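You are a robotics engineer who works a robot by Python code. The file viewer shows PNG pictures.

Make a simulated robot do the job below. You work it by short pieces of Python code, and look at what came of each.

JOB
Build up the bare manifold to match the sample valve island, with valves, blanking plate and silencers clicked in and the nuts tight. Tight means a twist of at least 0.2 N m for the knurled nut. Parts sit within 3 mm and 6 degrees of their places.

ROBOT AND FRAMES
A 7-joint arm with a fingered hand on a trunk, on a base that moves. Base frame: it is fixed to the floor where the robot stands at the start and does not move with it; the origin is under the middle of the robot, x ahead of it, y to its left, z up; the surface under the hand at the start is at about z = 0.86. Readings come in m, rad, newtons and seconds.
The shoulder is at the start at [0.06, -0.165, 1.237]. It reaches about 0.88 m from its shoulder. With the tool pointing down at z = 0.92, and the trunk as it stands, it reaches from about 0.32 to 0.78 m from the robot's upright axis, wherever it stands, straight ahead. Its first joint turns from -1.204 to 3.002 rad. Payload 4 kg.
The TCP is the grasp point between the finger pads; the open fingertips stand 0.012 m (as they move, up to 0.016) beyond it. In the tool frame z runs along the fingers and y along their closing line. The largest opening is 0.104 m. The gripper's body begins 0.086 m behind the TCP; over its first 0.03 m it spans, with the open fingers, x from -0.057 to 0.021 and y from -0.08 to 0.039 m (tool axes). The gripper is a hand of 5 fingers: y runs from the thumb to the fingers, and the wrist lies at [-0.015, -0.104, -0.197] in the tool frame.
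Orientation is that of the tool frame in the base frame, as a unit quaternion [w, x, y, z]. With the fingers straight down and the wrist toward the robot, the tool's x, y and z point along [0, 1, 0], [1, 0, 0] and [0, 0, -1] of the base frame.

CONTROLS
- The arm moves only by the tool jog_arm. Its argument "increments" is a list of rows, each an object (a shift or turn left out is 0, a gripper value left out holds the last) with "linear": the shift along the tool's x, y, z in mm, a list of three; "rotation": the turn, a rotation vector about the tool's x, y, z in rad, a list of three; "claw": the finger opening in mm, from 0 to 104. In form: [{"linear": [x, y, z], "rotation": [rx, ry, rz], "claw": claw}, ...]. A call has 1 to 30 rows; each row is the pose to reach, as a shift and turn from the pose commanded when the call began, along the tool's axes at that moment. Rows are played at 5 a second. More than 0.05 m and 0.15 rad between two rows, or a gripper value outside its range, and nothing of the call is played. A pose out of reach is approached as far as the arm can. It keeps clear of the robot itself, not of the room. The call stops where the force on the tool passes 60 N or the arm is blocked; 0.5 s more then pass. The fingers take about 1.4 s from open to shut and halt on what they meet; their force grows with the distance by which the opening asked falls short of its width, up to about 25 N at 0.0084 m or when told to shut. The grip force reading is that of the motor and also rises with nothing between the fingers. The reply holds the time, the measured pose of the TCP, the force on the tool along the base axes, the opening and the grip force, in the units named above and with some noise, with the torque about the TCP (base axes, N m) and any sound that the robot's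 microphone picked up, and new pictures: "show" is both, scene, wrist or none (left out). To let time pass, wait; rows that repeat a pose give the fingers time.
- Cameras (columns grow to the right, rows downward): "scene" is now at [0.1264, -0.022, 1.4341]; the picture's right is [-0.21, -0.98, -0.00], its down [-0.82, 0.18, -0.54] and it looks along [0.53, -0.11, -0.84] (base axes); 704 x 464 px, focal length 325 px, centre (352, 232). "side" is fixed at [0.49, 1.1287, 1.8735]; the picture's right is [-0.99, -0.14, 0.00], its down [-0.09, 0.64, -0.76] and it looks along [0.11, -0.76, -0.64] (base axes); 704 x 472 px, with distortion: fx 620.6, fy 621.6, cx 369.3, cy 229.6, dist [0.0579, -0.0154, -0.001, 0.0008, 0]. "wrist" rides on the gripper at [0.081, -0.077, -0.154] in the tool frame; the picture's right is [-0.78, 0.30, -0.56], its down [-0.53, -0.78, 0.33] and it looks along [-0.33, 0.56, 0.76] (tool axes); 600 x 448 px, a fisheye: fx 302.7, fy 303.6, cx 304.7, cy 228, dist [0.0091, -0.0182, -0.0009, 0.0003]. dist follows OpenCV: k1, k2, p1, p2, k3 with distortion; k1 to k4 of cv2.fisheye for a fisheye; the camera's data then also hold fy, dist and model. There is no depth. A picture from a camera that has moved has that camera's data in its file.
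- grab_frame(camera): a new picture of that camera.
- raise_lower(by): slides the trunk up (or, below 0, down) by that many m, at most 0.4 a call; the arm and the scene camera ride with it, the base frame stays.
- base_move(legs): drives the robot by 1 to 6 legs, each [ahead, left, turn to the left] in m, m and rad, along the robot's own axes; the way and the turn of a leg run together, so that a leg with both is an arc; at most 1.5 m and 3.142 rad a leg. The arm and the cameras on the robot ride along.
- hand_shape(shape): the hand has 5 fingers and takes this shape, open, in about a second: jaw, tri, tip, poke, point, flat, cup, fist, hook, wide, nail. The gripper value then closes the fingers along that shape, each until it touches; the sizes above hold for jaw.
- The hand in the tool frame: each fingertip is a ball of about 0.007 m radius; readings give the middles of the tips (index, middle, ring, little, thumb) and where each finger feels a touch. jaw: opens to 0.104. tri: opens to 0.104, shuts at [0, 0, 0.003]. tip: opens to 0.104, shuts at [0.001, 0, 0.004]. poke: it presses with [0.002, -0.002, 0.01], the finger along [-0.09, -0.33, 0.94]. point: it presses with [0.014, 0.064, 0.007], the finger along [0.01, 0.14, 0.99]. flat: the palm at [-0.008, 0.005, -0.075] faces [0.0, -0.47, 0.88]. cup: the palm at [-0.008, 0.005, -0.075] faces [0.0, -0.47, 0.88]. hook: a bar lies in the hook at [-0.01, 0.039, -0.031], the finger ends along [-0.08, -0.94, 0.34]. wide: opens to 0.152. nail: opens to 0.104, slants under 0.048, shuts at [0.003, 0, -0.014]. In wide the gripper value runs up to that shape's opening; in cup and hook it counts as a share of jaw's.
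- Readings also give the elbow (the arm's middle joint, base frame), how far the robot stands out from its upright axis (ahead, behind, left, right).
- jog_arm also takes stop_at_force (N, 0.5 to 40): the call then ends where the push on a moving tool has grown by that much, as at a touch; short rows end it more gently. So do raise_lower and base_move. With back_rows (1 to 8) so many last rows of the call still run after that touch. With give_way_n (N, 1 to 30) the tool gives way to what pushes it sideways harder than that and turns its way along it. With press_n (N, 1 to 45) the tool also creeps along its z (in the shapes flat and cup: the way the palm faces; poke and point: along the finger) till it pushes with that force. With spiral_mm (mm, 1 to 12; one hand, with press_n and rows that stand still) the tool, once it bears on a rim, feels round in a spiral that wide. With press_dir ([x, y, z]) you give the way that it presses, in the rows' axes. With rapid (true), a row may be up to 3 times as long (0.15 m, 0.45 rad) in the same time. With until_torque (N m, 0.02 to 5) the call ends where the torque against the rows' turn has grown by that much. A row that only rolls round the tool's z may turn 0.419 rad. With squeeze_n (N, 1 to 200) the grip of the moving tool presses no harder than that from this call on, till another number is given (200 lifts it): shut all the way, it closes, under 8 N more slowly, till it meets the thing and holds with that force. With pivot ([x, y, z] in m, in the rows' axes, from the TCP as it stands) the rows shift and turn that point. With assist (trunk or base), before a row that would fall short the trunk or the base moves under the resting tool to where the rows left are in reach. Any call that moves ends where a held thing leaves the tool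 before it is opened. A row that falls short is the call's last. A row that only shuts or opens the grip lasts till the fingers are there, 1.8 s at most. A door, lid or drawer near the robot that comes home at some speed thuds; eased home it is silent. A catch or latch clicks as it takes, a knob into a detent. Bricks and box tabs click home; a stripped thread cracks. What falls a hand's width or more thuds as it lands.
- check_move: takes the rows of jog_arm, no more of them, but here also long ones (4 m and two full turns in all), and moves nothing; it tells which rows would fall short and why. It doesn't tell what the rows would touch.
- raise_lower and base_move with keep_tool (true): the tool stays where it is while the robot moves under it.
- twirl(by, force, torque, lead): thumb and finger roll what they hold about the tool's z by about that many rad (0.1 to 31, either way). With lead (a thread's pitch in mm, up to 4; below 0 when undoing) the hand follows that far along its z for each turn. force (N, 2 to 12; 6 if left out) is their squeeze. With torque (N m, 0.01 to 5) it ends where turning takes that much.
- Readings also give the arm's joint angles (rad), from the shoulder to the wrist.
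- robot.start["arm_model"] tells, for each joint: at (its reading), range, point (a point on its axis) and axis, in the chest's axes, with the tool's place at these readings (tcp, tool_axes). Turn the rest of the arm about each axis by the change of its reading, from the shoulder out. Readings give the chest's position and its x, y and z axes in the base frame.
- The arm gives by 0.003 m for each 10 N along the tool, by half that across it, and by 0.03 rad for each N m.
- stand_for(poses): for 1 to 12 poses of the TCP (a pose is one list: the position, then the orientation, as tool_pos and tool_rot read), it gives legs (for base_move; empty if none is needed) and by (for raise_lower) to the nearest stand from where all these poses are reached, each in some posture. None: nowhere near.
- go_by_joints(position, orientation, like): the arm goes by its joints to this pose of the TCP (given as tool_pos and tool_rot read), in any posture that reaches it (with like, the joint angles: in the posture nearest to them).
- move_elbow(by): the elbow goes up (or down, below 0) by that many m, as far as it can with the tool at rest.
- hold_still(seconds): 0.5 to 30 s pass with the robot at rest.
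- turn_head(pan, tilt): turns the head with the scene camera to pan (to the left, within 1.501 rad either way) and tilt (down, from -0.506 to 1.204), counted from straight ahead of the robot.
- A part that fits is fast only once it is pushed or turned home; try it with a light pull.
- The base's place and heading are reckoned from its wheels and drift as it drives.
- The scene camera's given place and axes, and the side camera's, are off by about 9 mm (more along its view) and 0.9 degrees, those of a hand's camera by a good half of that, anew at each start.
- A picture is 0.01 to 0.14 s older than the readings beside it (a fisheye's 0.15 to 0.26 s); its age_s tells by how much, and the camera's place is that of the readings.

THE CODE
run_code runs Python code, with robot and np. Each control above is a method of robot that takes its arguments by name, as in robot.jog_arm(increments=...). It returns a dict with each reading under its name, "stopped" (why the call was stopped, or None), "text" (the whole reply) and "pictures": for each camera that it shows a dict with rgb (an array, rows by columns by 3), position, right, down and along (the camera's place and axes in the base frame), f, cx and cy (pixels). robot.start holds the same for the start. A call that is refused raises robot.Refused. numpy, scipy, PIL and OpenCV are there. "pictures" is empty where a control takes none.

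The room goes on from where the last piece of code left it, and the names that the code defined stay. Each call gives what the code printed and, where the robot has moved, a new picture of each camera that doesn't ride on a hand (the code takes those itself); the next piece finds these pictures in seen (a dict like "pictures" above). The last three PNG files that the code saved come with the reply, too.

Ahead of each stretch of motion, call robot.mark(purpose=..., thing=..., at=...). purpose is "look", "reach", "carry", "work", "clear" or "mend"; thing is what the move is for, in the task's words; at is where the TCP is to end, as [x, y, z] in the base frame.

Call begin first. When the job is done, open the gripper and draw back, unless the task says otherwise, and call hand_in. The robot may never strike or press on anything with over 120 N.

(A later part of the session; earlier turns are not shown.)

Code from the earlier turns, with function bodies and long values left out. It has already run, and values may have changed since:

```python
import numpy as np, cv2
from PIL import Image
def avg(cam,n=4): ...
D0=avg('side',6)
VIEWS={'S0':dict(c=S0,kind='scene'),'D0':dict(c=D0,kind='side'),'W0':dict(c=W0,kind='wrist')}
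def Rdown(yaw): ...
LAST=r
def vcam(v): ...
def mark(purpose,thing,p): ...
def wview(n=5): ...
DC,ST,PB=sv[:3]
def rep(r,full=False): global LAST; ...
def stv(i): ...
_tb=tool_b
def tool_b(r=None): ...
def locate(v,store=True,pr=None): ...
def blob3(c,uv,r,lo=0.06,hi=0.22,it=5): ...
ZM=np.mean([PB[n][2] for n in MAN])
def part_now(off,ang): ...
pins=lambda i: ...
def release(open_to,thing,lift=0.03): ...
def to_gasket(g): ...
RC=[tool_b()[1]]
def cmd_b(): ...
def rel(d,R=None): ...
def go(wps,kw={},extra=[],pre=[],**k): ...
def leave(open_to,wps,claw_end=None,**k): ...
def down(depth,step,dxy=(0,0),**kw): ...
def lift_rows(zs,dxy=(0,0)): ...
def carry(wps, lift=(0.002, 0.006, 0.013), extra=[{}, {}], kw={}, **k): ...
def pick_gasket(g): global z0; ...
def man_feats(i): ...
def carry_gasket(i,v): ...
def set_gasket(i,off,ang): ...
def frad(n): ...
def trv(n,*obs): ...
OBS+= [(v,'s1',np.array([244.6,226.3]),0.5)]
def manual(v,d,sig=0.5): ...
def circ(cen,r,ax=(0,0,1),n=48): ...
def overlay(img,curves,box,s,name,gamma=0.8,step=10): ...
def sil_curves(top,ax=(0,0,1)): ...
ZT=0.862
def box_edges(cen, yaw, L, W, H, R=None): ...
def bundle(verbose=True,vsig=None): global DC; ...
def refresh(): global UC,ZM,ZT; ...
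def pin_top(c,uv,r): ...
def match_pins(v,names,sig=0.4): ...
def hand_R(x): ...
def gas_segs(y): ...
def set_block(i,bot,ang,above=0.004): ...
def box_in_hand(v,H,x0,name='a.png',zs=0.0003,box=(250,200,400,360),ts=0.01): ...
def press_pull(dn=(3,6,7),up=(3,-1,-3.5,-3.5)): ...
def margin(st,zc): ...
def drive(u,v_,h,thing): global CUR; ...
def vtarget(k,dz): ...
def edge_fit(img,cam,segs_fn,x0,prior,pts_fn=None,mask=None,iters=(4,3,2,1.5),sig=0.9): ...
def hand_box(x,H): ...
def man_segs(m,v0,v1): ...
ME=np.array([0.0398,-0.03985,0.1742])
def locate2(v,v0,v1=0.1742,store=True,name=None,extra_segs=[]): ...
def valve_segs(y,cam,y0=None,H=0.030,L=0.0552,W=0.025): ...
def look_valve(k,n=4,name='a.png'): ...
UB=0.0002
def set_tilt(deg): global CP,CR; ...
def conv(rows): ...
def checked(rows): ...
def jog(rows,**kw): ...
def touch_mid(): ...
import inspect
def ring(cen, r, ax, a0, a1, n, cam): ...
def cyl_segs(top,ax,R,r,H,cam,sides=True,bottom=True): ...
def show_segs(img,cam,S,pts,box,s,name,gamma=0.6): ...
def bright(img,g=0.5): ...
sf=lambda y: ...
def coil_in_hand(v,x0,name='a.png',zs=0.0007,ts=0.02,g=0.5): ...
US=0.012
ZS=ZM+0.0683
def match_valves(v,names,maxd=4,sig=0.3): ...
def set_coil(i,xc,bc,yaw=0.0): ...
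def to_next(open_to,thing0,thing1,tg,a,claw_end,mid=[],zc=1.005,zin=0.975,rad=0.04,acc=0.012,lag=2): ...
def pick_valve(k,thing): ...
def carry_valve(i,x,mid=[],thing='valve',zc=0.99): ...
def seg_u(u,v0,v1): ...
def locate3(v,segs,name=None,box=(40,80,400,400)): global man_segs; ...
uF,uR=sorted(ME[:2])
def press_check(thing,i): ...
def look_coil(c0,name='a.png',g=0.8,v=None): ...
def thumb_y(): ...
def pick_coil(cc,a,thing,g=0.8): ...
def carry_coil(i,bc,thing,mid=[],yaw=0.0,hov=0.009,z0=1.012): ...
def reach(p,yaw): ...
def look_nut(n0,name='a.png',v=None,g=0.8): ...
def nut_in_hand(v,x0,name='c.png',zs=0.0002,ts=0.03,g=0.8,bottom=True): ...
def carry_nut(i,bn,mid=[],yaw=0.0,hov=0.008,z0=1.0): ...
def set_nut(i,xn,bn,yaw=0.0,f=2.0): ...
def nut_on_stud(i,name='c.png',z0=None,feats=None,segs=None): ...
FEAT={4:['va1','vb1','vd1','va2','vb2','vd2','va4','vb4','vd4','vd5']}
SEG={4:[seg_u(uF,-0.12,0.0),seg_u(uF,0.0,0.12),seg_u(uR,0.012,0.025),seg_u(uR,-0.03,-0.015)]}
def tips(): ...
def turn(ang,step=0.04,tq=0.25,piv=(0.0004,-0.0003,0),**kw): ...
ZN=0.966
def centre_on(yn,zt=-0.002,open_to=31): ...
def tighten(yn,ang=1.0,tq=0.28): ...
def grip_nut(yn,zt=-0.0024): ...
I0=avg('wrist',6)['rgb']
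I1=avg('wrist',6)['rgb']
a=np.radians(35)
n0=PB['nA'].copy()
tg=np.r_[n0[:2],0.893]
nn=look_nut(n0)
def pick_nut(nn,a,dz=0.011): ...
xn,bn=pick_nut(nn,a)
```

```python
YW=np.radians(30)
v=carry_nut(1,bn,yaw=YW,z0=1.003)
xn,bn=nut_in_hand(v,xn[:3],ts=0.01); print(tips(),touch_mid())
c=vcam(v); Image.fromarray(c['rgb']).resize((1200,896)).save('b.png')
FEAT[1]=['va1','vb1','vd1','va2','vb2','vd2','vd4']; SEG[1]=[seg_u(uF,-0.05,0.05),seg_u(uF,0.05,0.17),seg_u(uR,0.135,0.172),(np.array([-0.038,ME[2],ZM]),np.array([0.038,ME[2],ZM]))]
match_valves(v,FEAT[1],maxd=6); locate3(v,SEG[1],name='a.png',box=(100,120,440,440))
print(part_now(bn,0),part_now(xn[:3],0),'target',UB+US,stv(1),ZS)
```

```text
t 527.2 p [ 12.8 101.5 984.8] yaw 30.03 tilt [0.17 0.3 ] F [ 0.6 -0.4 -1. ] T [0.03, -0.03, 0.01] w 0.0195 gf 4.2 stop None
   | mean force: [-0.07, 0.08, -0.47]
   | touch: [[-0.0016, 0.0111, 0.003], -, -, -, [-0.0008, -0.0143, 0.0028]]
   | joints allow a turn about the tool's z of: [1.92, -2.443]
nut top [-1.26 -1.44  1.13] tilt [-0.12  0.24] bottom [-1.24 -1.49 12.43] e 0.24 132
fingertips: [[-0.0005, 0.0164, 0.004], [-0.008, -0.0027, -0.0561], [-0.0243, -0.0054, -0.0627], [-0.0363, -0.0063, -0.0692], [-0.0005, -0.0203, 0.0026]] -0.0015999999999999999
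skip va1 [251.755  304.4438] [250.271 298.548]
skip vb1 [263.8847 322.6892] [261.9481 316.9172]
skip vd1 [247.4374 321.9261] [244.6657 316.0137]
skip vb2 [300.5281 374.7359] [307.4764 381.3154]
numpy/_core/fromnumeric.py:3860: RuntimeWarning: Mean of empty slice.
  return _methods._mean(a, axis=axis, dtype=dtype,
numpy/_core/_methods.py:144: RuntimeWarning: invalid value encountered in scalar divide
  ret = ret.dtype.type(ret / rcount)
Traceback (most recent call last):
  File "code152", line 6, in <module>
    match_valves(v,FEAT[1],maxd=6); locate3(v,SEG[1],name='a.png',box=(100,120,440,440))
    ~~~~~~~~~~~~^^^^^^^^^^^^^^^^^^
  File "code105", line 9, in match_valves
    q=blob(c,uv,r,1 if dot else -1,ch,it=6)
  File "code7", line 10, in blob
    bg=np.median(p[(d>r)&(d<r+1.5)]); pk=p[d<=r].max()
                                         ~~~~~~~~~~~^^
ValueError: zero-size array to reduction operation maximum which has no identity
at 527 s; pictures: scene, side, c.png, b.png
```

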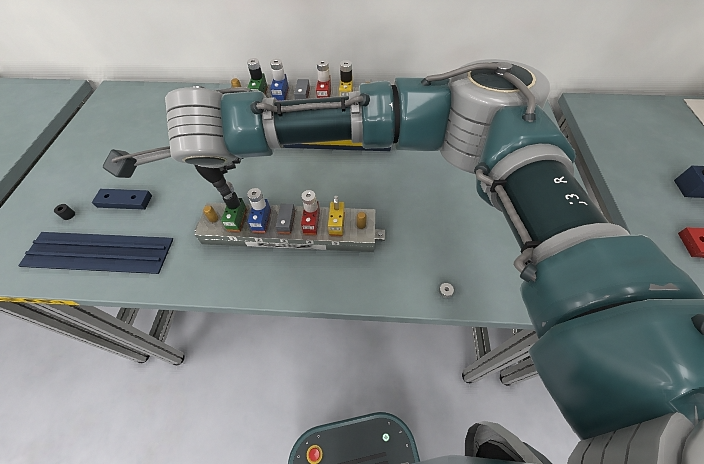

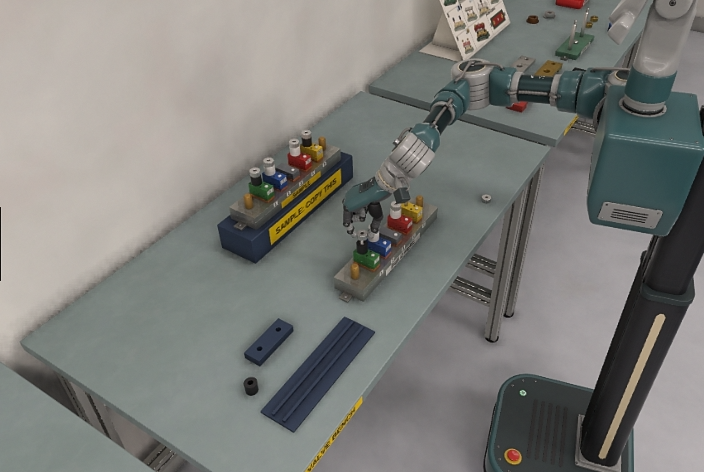

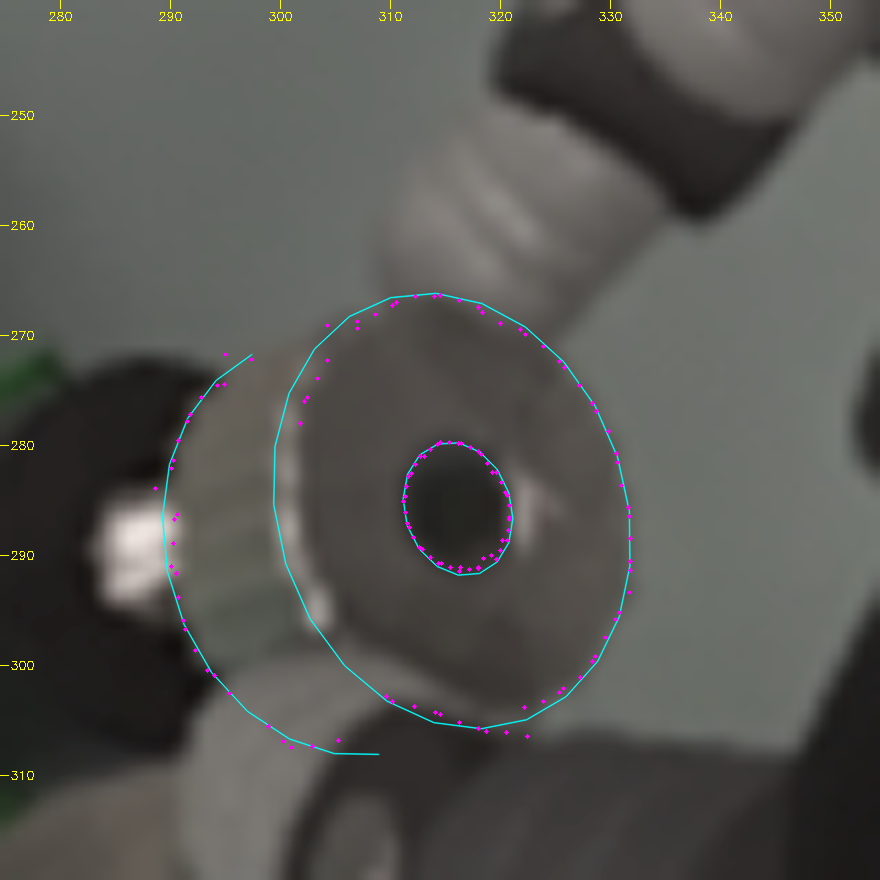

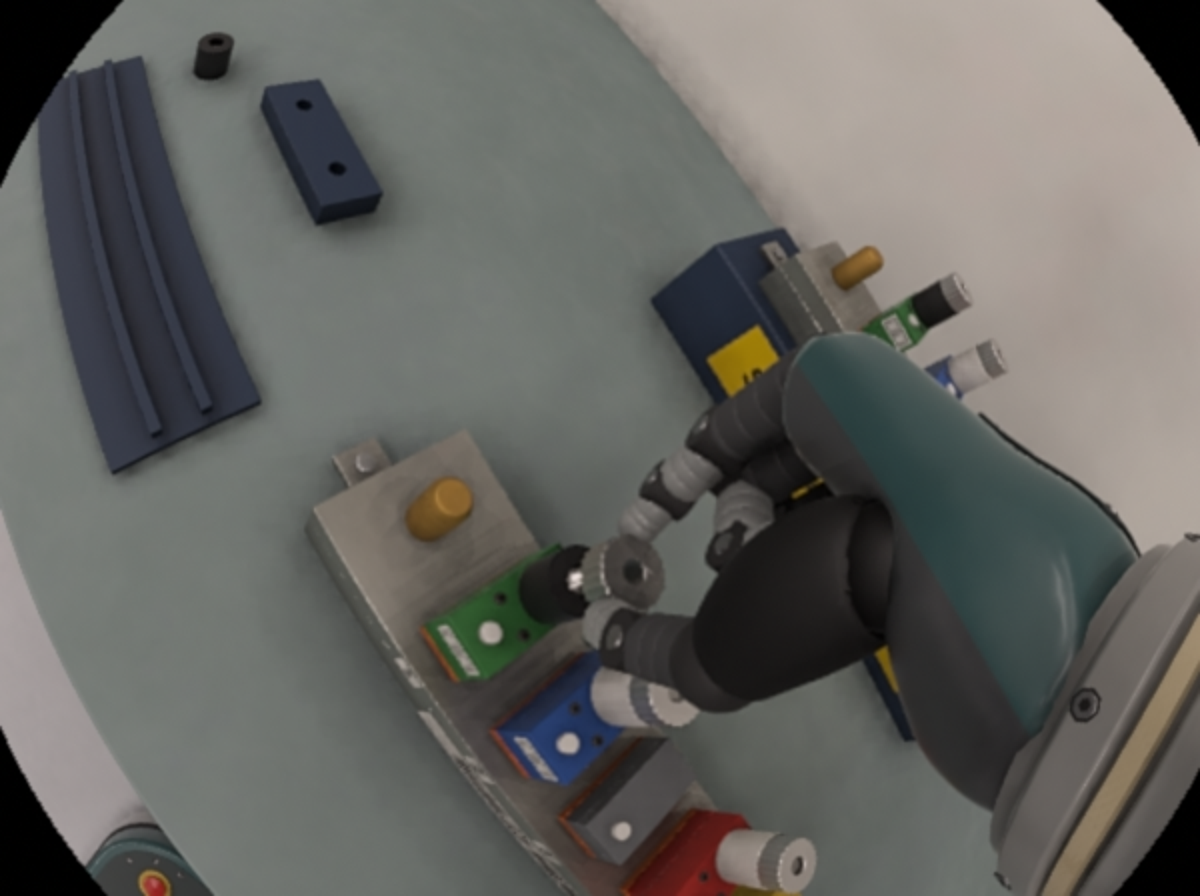

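```python
FEAT[1]=['va1','vb1','vd1','va2','vb2','vd2']
manual(v,{'va1':np.array([250.3,298.5]),'vb1':np.array([261.9,316.9]),'vd1':np.array([244.7,316.0]),'vd2':np.array([283.7,371.3])},0.3); locate(v,pr=[.005]*3+[.002]*3)
_ml=inspect.getsource(match_valves).replace("pr=[.002]*3+[.0015]*3","pr=[.004]*3+[.002]*3"); exec(_ml)
match_valves(v,FEAT[1],maxd=6); locate3(v,SEG[1],name='a.png',box=(100,120,440,440))
print(part_now(bn,0),part_now(xn[:3],0),'target',UB+US,stv(1),ZS)
print(LAST['robot x, y, heading'],LAST['chest position'])
```

```text
W92 seen [ 11.9  98.1 983.6] yaw 30.09 tilt [0.15 0.26] n 4 rms 0.30 d [ 1.4  4.4  0.4  0.  -0.4 -1.3]
W92 seen [ 11.8  98.2 983.6] yaw 30.08 tilt [0.15 0.26] n 6 rms 0.26 d [ 1.3  4.3  0.3 -0.1 -0.3 -1.1]
{'va1': [0.5, 0.0], 'vb1': [0.1, -0.1], 'vd1': [-0.6, 0.0], 'va2': [0.2, -0.1], 'vb2': [-0.1, -0.0], 'vd2': [-0.2, 0.2]}
W92 seen2 [ 11.9  98.1 983.6] yaw 30.04 tilt [0.16 0.3 ] edge 0.16 n 95 pts 0.26 d [ 1.4  4.4  0.3  0.  -0.2 -0.2]
(array([0.0112, 0.0964, 0.9712]), np.float64(30.040391969300234)) (array([0.0113, 0.0963, 0.9825]), np.float64(30.040391969300234)) target 0.0122 0.09988441275331122 0.9635674449656796
[0.0799, 0.0619, -0.181] [0.0834, 0.0632, 1.2361]
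at 527 s; pictures: a.png
```

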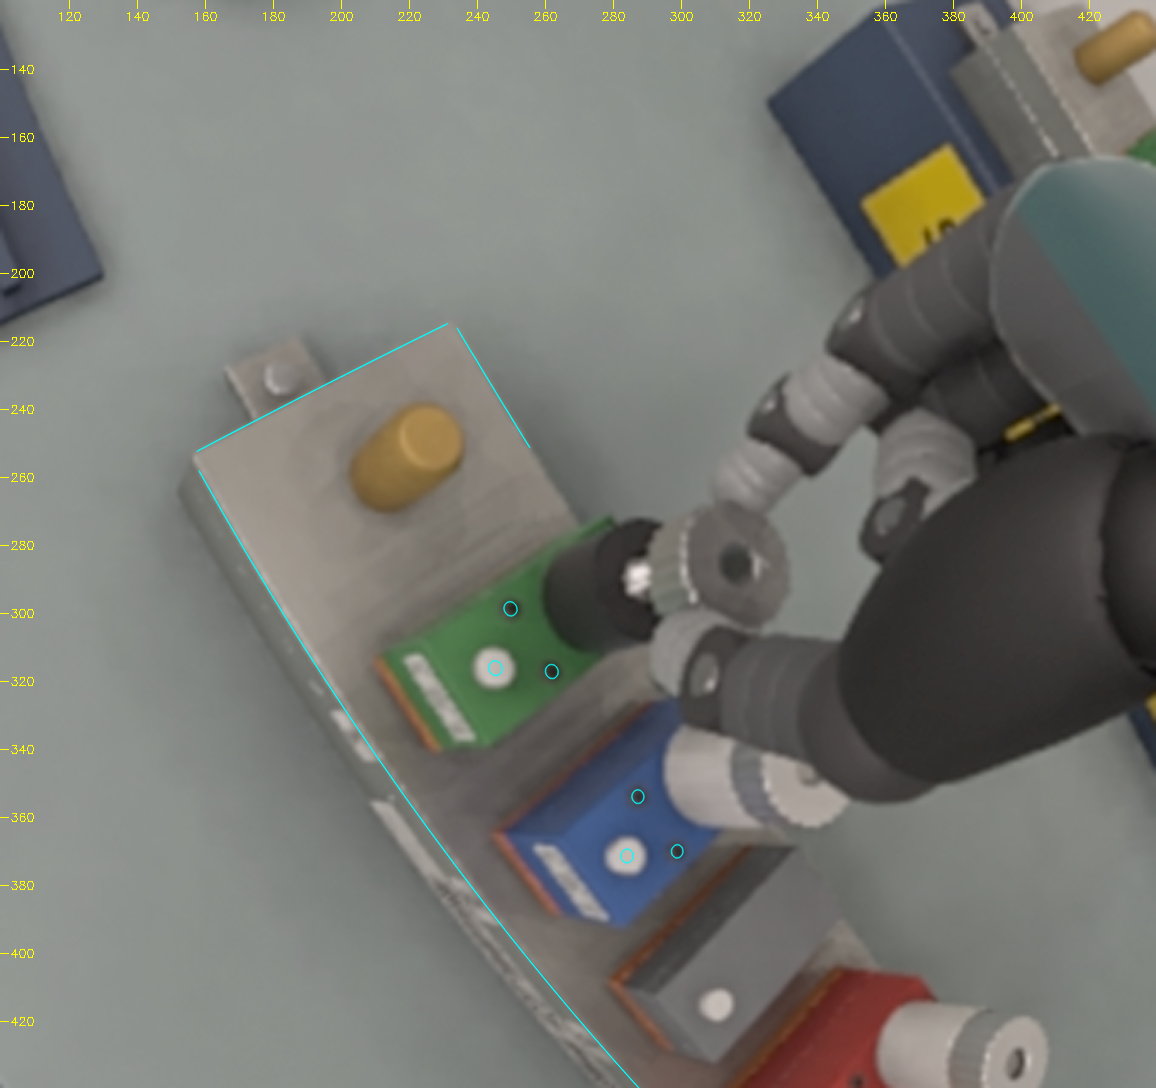

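```python
_mv=_ml.replace("def match_valves(v,names,maxd=4,sig=0.3):\n","def match_valves(v,names,maxd=4,sig=0.3):\n    if not VIEWS[v]['d'].any(): VIEWS[v]['d']=np.r_[D0[0],0,0,0]\n"); D0=[np.array([0.0012,0.003,0.0003])]; exec(_mv)
h=set_nut(1,xn,bn,yaw=YW); print(tips())
yn=nut_on_stud(1,z0=0.9713)
```

```text
t 529.1 p [ 12.5 104.2 976.2] yaw 29.92 tilt [0.07 0.16] F [-0.5 -0.7 -1.3] T [-0.03, 0.02, 0.01] w 0.0195 gf 4.2 stop stopped in row 7: the force on the tool changed by as much as was asked; the commanded pose now lies on the row's line, as far along as the tool got
   | touch: [[-0.0012, 0.0107, 0.0035], -, -, -, [-0.0027, -0.0143, 0.0031]]
   | joints allow a turn about the tool's z of: [1.92, -2.443]
   | stopped in row 7: the force on the tool changed by as much as was asked; the commanded pose now lies on the row's line, as far along as the tool got
nut bottom over stud tip 0.2037208617070574
fingertips: [[-0.0005, 0.0164, 0.004], [-0.008, -0.0027, -0.0561], [-0.0243, -0.0054, -0.0627], [-0.0363, -0.0063, -0.0692], [-0.0005, -0.0203, 0.0026]]
W93 seen [ 13.2 102.8 975. ] yaw 29.97 tilt [0.04 0.11] n 6 rms 0.34 d [ 0.5  1.9  1.7 -0.2 -0.3 -1.3]
{'va1': [0.6, -0.0], 'vb1': [0.1, -0.1], 'vd1': [-0.7, 0.1], 'va2': [0.4, -0.0], 'vb2': [-0.1, -0.2], 'vd2': [-0.4, 0.4]}
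W93 seen2 [ 13.2 102.8 975. ] yaw 29.98 tilt [0.04 0.15] edge 0.11 n 87 pts 0.34 d [ 0.6  1.9  1.6  0.2 -0.7 -1. ]
nut top [ 12.3 100.1 973.7] gap to coil 8.4 tilt [ 0.6 -0.8] e 0.50
nut top in hand [-1.9 -2.2  1.3]
at 529 s; pictures: scene, side, c.png
```

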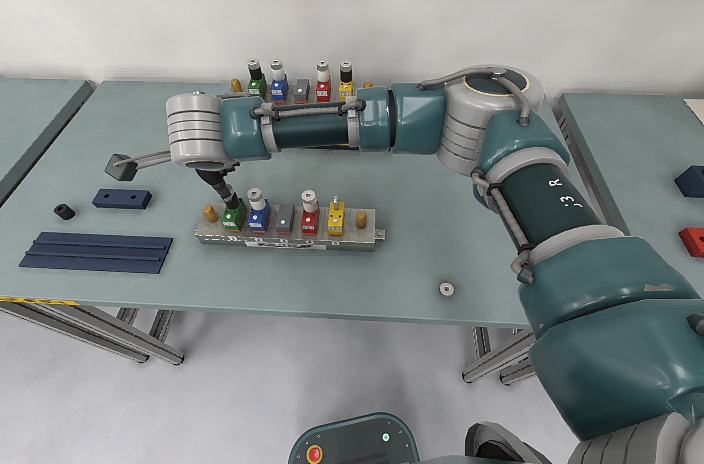

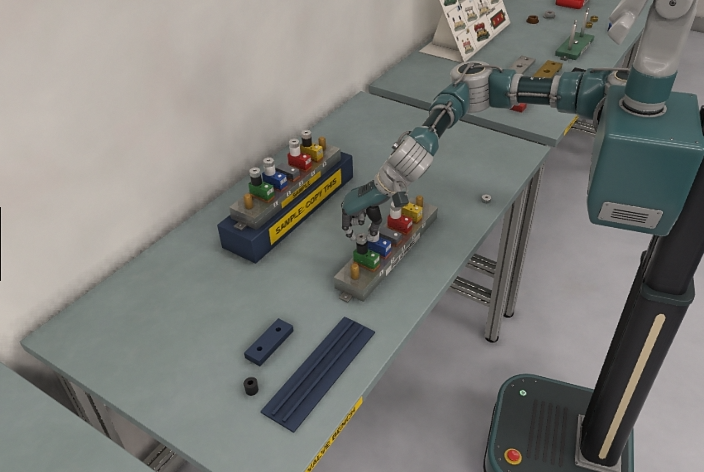

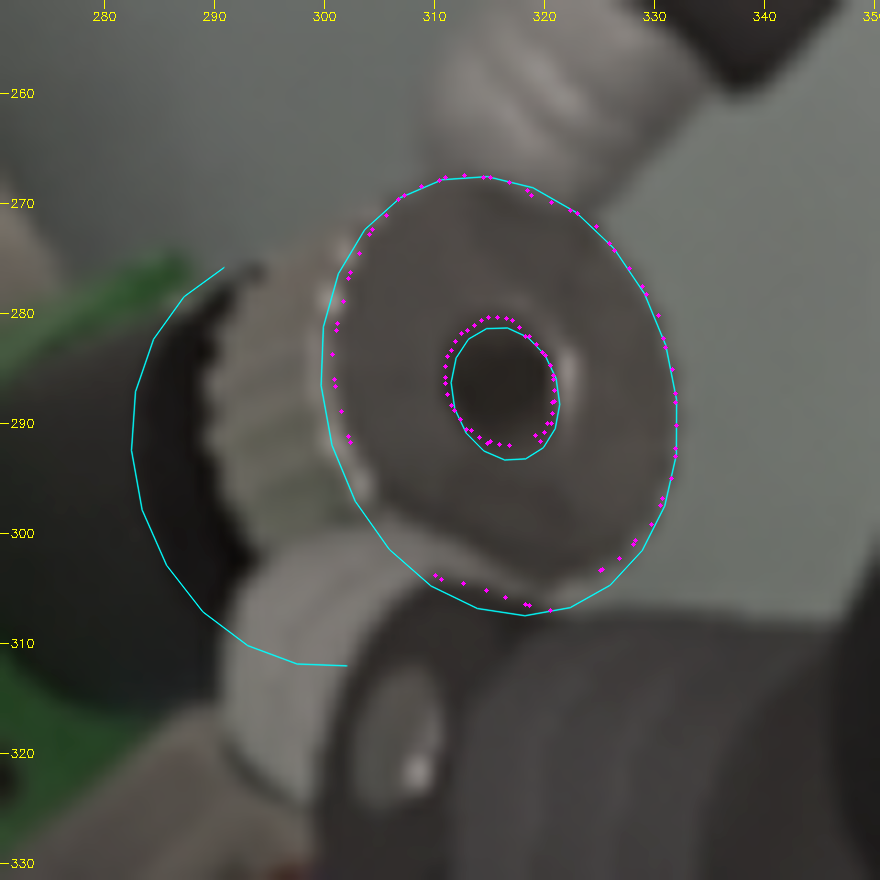

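```python
dxy=(-0.0002,-0.0011)
rows=[{'linear':rel((dxy[0],dxy[1],0.0003))}]+[{'linear':rel((dxy[0],dxy[1],-z))} for z in (0.0003,0.0015,0.003,0.0045,0.006,0.007)]
r=jog(rows,stop_at_force=2); print(tips())
yn=nut_on_stud(1,z0=0.9713)
```

```text
t 531.2 p [ 12.2 103.1 972.4] yaw 29.92 tilt [0.18 0.24] F [-1.4 -0.8 -0.1] T [-0.01, 0.02, -0.01] w 0.0224 gf 4.8 stop stopped in row 7: the force on the tool changed by as much as was asked; the commanded pose now lies on the row's line, as far along as the tool got
   | touch: [[-0.0011, 0.0096, 0.0041], -, -, -, [-0.0029, -0.0139, 0.0019]]
   | joints allow a turn about the tool's z of: [1.92, -2.443]
   | stopped in row 7: the force on the tool changed by as much as was asked; the commanded pose now lies on the row's line, as far along as the tool got
fingertips: [[0.0002, 0.0151, 0.0042], [-0.008, -0.0027, -0.0561], [-0.0243, -0.0054, -0.0627], [-0.0357, -0.0066, -0.0689], [-0.0001, -0.0204, 0.0018]]
W94 seen [ 12.8 102.  971.7] yaw 29.92 tilt [0.16 0.22] n 6 rms 0.30 d [ 1.8  2.3  0.4 -0.4 -0.  -0.2]
{'va1': [0.7, 0.1], 'vb1': [-0.0, -0.2], 'vd1': [-0.5, 0.1], 'va2': [0.1, -0.1], 'vb2': [-0.1, -0.1], 'vd2': [-0.0, 0.5]}
W94 seen2 [ 12.8 102.  971.6] yaw 29.96 tilt [0.15 0.23] edge 0.12 n 92 pts 0.30 d [ 1.9  2.4  0.4 -0.  -0.5 -0.6]
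nut top [ 12.2  99.7 970.8] gap to coil 5.5 tilt [0.3 0.2] e 0.23
nut top in hand [-1.7 -1.7  0.9]
at 531 s; pictures: scene, side, c.png
```

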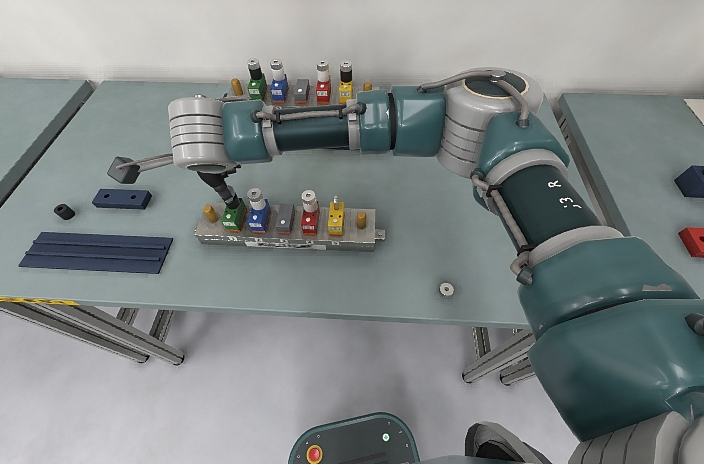

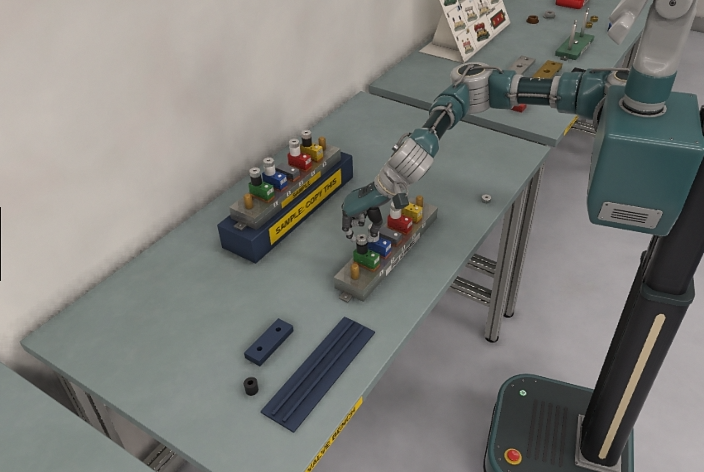

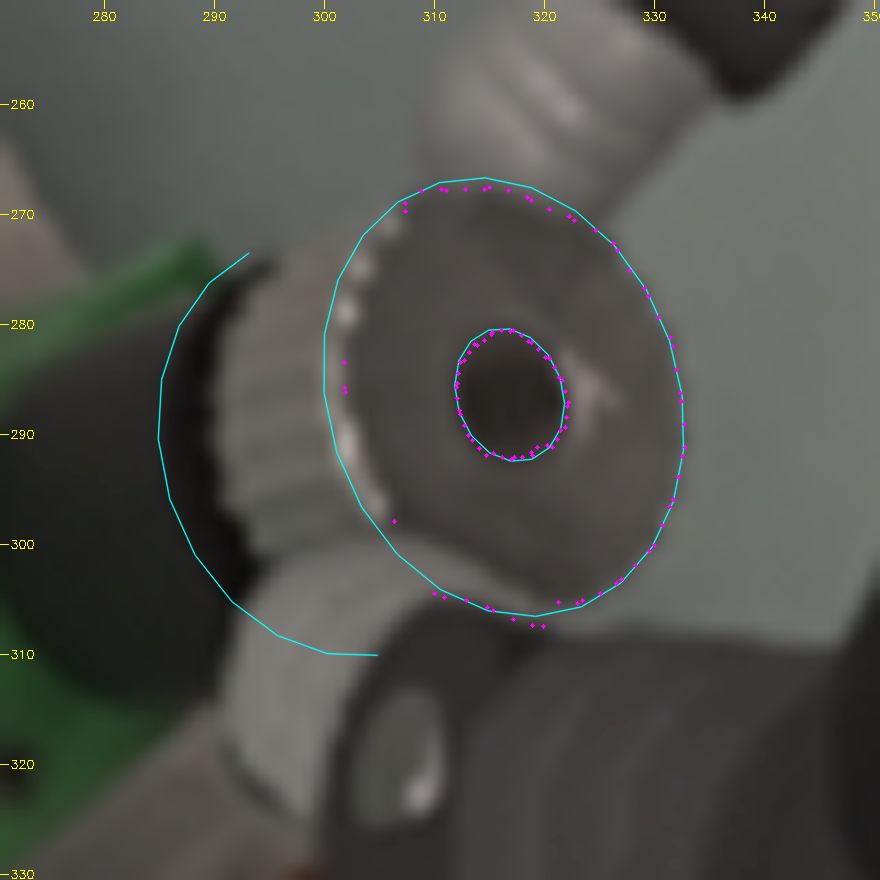

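```python
mark('work','knurled nut',(UB+US,stv(1),ZN-0.002))
d=centre_on(yn)
r=jog([{'claw':31},{'linear':[t*0.6 for t in d]},{'linear':d}])
r=robot.twirl(by=19.3,force=7,lead=1.5,torque=0.06); rep(r); RC[0]=_tb()[1]; print(r['text'][-200:]); print(tips())
yn=nut_on_stud(1,z0=0.9665)
```

```text
shift [-2.1 -1.5  2.9]
t 532.9 p [ 12.9 100.  969.2] yaw 29.99 tilt [0.14 0.18] F [ 0.3  0.1 -0.8] T [-0.02, -0.01, 0.0] w 0.0324 gf 0.0 stop None
   | joints allow a turn about the tool's z of: [1.92, -2.443]
t 584.9 p [ 12.4 101.6 965.7] yaw 29.96 tilt [0.14 0.25] F [ 0.7 -0.   0.1] T [-0.02, 0.04, 0.02] w 0.0281 gf 0.0 stop the twist at the wrist rose to the torque asked for
   | mean force: [0.05, -0.56, 0.1]
   | fingers rolled: 19.216
   | strokes: 25
   | stopped: the twist at the wrist rose to the torque asked for
0.984, -0.1781, -0.003], [0.1781, 0.984, 0.001], [0.0028, -0.0015, 1.0]]
head pan, tilt: [-0.208, 0.998]
fingers rolled: 19.216
strokes: 25
stopped: the twist at the wrist rose to the torque asked for
fingertips: [[0.0068, 0.0207, 0.0042], [-0.0083, -0.0017, -0.047], [-0.025, -0.0063, -0.0544], [-0.038, -0.0071, -0.0616], [-0.0062, -0.0223, 0.0029]]
W95 seen [ 12.9  98.7 964.2] yaw 29.98 tilt [0.11 0.22] n 6 rms 0.36 d [ 0.9  1.8  0.8 -0.3 -0.3 -0.7]
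{'va1': [0.8, 0.0], 'vb1': [0.1, -0.4], 'vd1': [-0.6, 0.1], 'va2': [0.1, -0.0], 'vb2': [0.0, -0.2], 'vd2': [-0.5, 0.4]}
W95 seen2 [ 13.   98.7 964.1] yaw 30.01 tilt [0.12 0.23] edge 0.11 n 91 pts 0.36 d [ 0.9  1.9  0.8  0.  -0.4 -1.1]
nut top [ 12.2  99.9 965.7] gap to coil 0.4 tilt [0.9 0.4] e 0.24
nut top in hand [ 1.3 -0.1 -1.6]
at 585 s; pictures: scene, side, c.png
```

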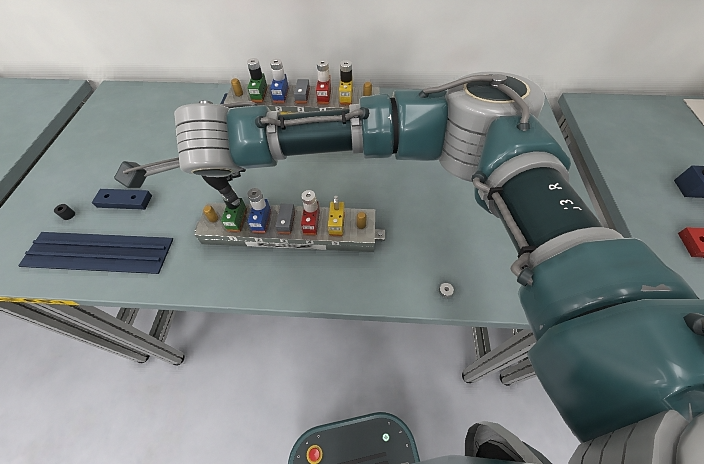

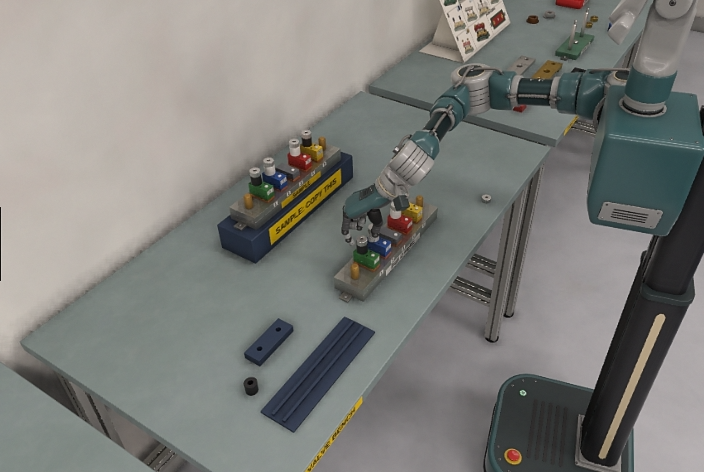

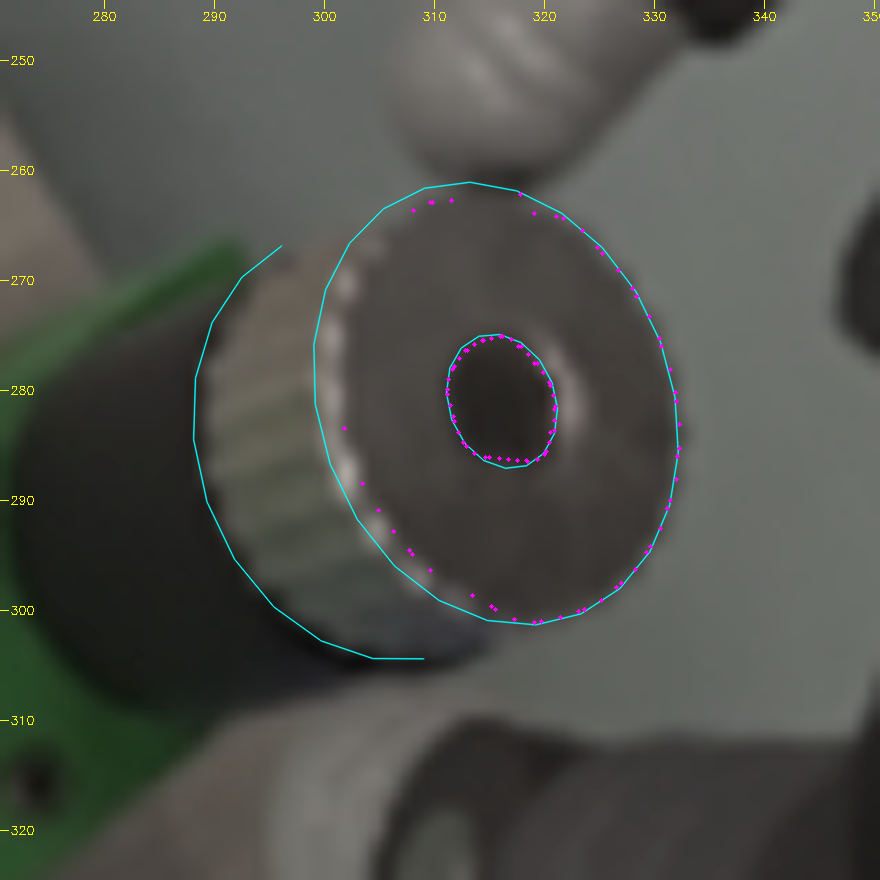

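```python
def grip_nut(yn,zt=-0.0024):
    d=centre_on(yn,zt=zt)
    r=jog([{'linear':d,'claw':32},{'linear':d},{'linear':d,'claw':0},{'linear':d},{'linear':d}],squeeze_n=200); print(tips(),r['ft_torque'])
    assert r['grasp_force']>18 and r['width']>0.014
    return r['ft_torque'][2]
T0=grip_nut(yn)
r=turn(0.6,0.025,max(0.03,0.28-T0))
Image.fromarray(avg('wrist',3)['rgb'][200:360,240:400]).resize((960,960),Image.BICUBIC).save('a.png')
```

```text
shift [0.9 0.1 0.8]
t 587.2 p [ 11.4 101.2 963.5] yaw 30.00 tilt [0.1  0.31] F [-0.4  0.6  0.3] T [0.07, -0.05, 0.04] w 0.016 gf 25.0 stop None
   | mean force: [0.3, 0.33, 0.06]
   | touch: [[0.0008, 0.0126, 0.0044], -, -, -, [-0.0001, -0.013, 0.0026]]
   | joints allow a turn about the tool's z of: [1.92, -2.443]
fingertips: [[0.0001, 0.0145, 0.0034], [-0.0089, -0.0028, -0.0558], [-0.025, -0.0057, -0.0642], [-0.0358, -0.0064, -0.0689], [0.0, -0.017, 0.0032]] [0.07, -0.05, 0.04]
t 592.6 p [ 21.  103.6 963.1] yaw 4.41 tilt [0.47 0.3 ] F [ 9.8  5.2 -2.6] T [0.05, -0.02, 0.01] w 0.0064 gf 25.4 stop stopped in row 19: the held thing left the tool; the commanded pose is now the measured one
   | touch: [[0.0034, 0.0074, -0.0007], -, -, -, -]
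   | joints allow a turn about the tool's z of: [1.396, -2.793]
   | stopped in row 19: the held thing left the tool; the commanded pose is now the measured one
fingertips: [[0.0013, 0.0073, 0.003], [-0.0091, -0.0018, -0.0588], [-0.0248, -0.0045, -0.0653], [-0.0373, -0.0046, -0.0702], [0.0113, 0.0094, -0.0058]] T [0.05, -0.02, 0.01]
at 593 s; pictures: scene, side, a.png
```

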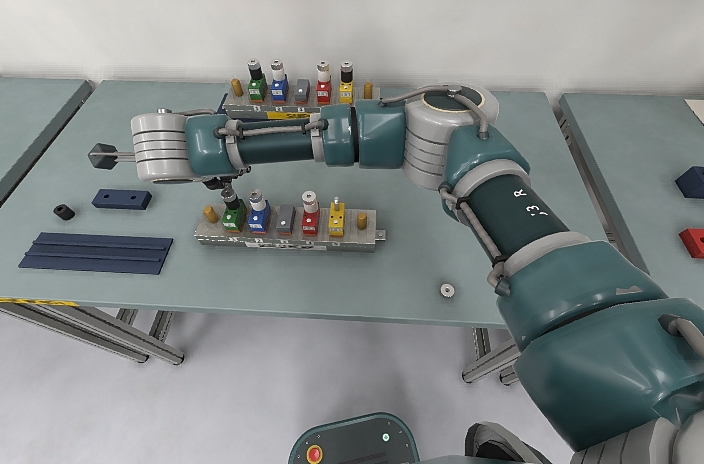

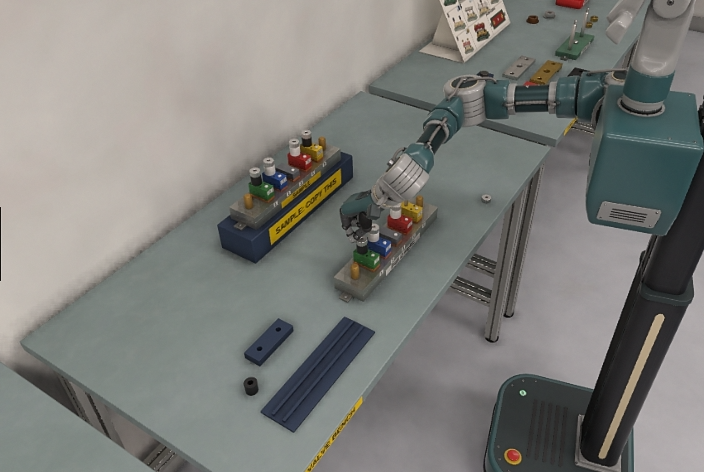

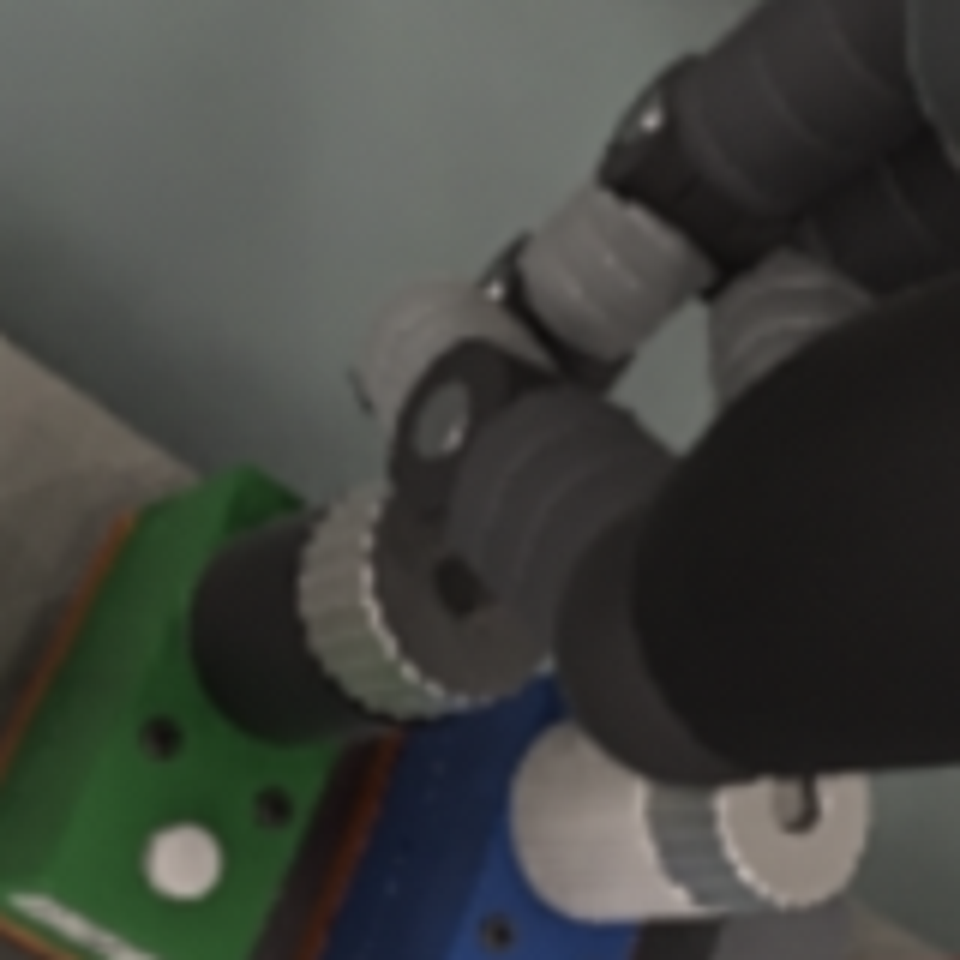

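```python
a=np.radians(10); p,R=cmd_b(); tp=np.array([UB+US,stv(1),ZN-0.003])+[0,0.002,0.0]
mark('mend','knurled nut',tp)
r=jog([{'linear':[0,3,-4]},{'linear':[0,3,-13]},{'linear':[0,2,-21]}])
r=robot.hand_shape(shape='tri'); rep(r); print(tips())
v=wview(5); FEAT[1]=['va1','vb1','vd1','va2','vb2','vd2']
match_valves(v,FEAT[1],maxd=6); locate3(v,SEG[1],name='a.png',box=(100,120,440,440))
```

```text
t 594.1 p [ 18.3 103.1 985.5] yaw 4.63 tilt [0.15 0.23] F [-0.   0.1  0.2] T [-0.03, -0.02, -0.01] w 0.0 gf 24.5 stop None
   | joints allow a turn about the tool's z of: [1.396, -2.793]
t 595.0 p [ 18.4 103.  985.6] yaw 4.64 tilt [0.18 0.22] F [-0.   0.5 -0.8] T [0.01, -0.02, -0.01] w 0.0948 gf 0.0 stop None
fingertips: [[0.008, 0.0551, 0.004], [-0.0085, 0.0513, 0.0034], [-0.0257, -0.006, -0.0561], [-0.0362, -0.0075, -0.0625], [-0.0003, -0.0531, 0.0032]]
skip va2 [304.6069 349.4057] [297.4362 350.8439]
skip vb2 [319.7421 357.8355] [322.1248 347.8203]
skip va2 [305.9325 352.5184] [297.6455 350.7535]
skip vb2 [321.4413 360.9853] [322.8324 351.5368]
W96 seen [ 20.6  98.2 979.3] yaw 4.52 tilt [0.19 0.27] n 4 rms 1.39 d [ 0.4  2.9  6.8 -0.7  0.1  2.2]
{'va1': [0.4, -0.0], 'vb1': [-0.5, 0.0], 'vd1': [-0.6, 0.3], 'vd2': [3.8, -0.7]}
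W96 seen2 [ 22.2  95.2 972.2] yaw 4.16 tilt [0.22 0.4 ] edge 0.52 n 58 pts 0.93 d [-0.6  5.4 14.1 -3.   0.9  8.5]
at 599 s; pictures: scene, side, a.png
```

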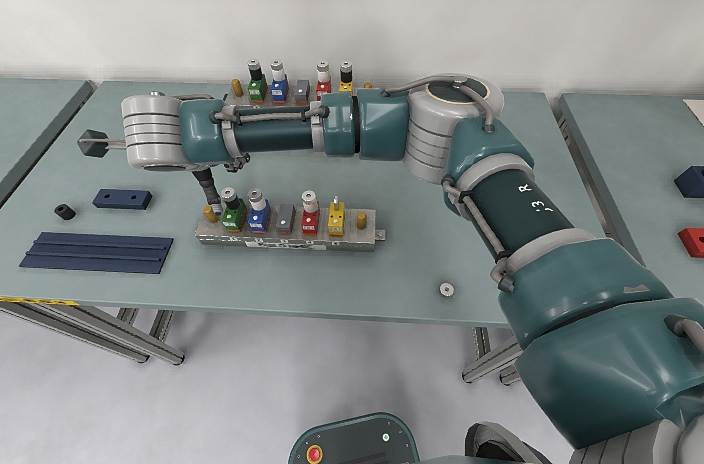

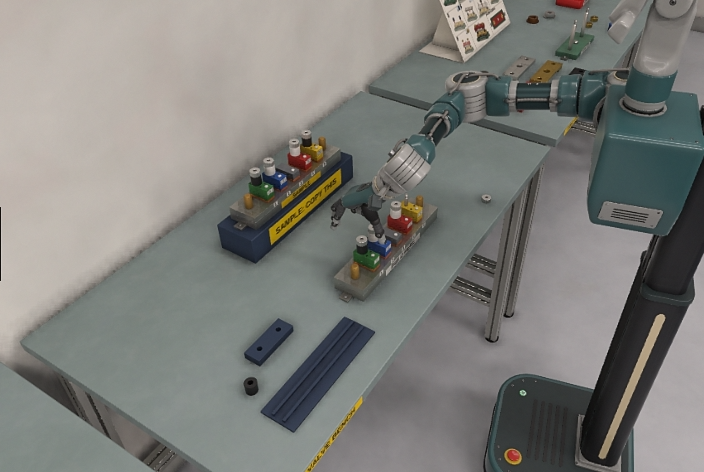

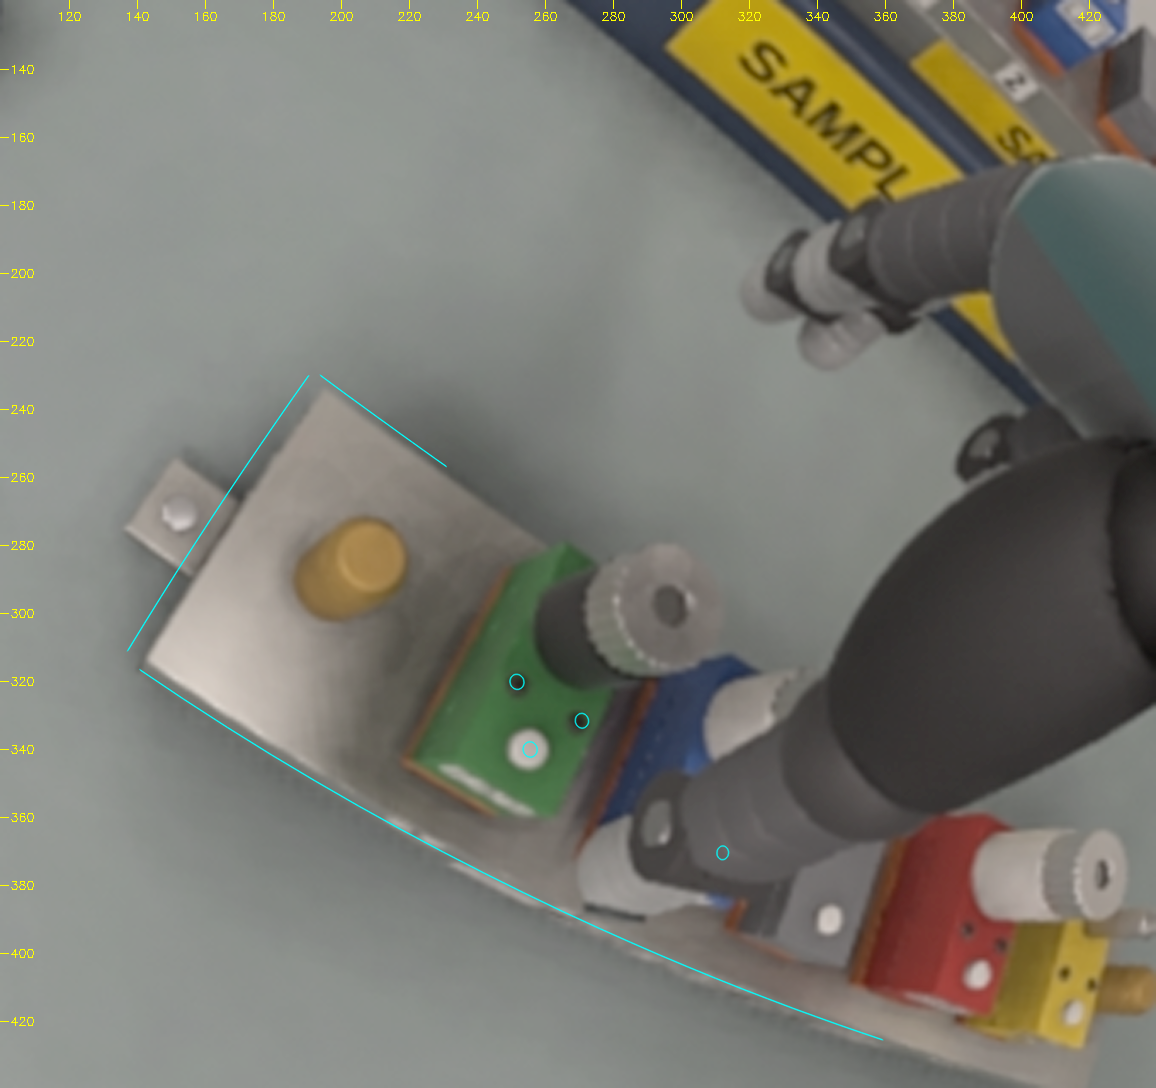

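```python
VIEWS[v]['d']=np.zeros(6); OBS[:]=[o for o in OBS if o[0]!=v]
match_valves(v,['va1','vb1','vd1','vd4','vd5'],maxd=6); p,R=locate3(v,[seg_u(uF,0.06,0.17)]+SEG[1][2:],name='a.png',box=(100,120,440,440))
assert abs(p[2]-0.9855)<0.003
a=np.radians(15); tp=np.array([UB+US,stv(1),ZN-0.003])
r=go([(tp+[0,0,0.015],a,0.004),(tp,a)],vmax=0.008,wmax=0.06,acc=0.004,extra=[{},{}],claw=[(0,70),(0.5,42),(1,36)]); print(tips())
FEAT[1]=['va1','vb1','vd1','vd2']
yn=nut_on_stud(1,z0=0.966)
```

```text
W96 seen [ 19.4 100.  983.9] yaw 4.75 tilt [0.15 0.17] n 5 rms 0.27 d [ 1.1  1.3  2.   0.5 -0.3 -2. ]
{'va1': [0.5, -0.3], 'vb1': [0.0, -0.0], 'vd1': [-0.3, 0.5], 'vd4': [-0.2, 0.0], 'vd5': [0.1, 0.0]}
W96 seen2 [ 19.3 100.2 984.4] yaw 4.74 tilt [0.17 0.24] edge 0.19 n 70 pts 0.27 d [ 1.4  1.2  1.5  1.  -0.9 -1.1]
t 602.8 p [ 11.7 102.6 965.2] yaw 14.75 tilt [ 0.14 -0.08] F [ 0.4 -0.3 -0.3] T [0.01, 0.02, 0.0] w 0.0355 gf 0.1 stop None
   | mean force: [-0.28, -0.16, 0.35]
   | joints allow a turn about the tool's z of: [1.571, -2.618]
fingertips: [[0.0089, 0.0246, 0.0039], [-0.0085, 0.0247, 0.0043], [-0.0249, -0.0066, -0.0543], [-0.0362, -0.0081, -0.0607], [0.0009, -0.0257, 0.0027]]
W97 seen [ 12.8  99.4 961.8] yaw 14.85 tilt [ 0.1  -0.15] n 4 rms 0.38 d [-0.1  2.8  1.9  0.  -0.2 -2.1]
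{'va1': [0.9, -0.1], 'vb1': [0.1, -0.3], 'vd1': [-0.2, 0.3], 'vd2': [-0.2, 0.1]}
W97 seen2 [ 12.  100.1 963.4] yaw 14.83 tilt [ 0.06 -0.08] edge 0.16 n 109 pts 0.40 d [ 0.2  2.2  0.1 -0.1 -1.4 -1.2]
nut top [ 12.1  99.8 966. ] gap to coil 0.8 tilt [ 0.1 -0.3] e 0.19
nut top in hand [-0.4  0.  -2.6]
at 603 s; pictures: scene, side, a.png, c.png
```

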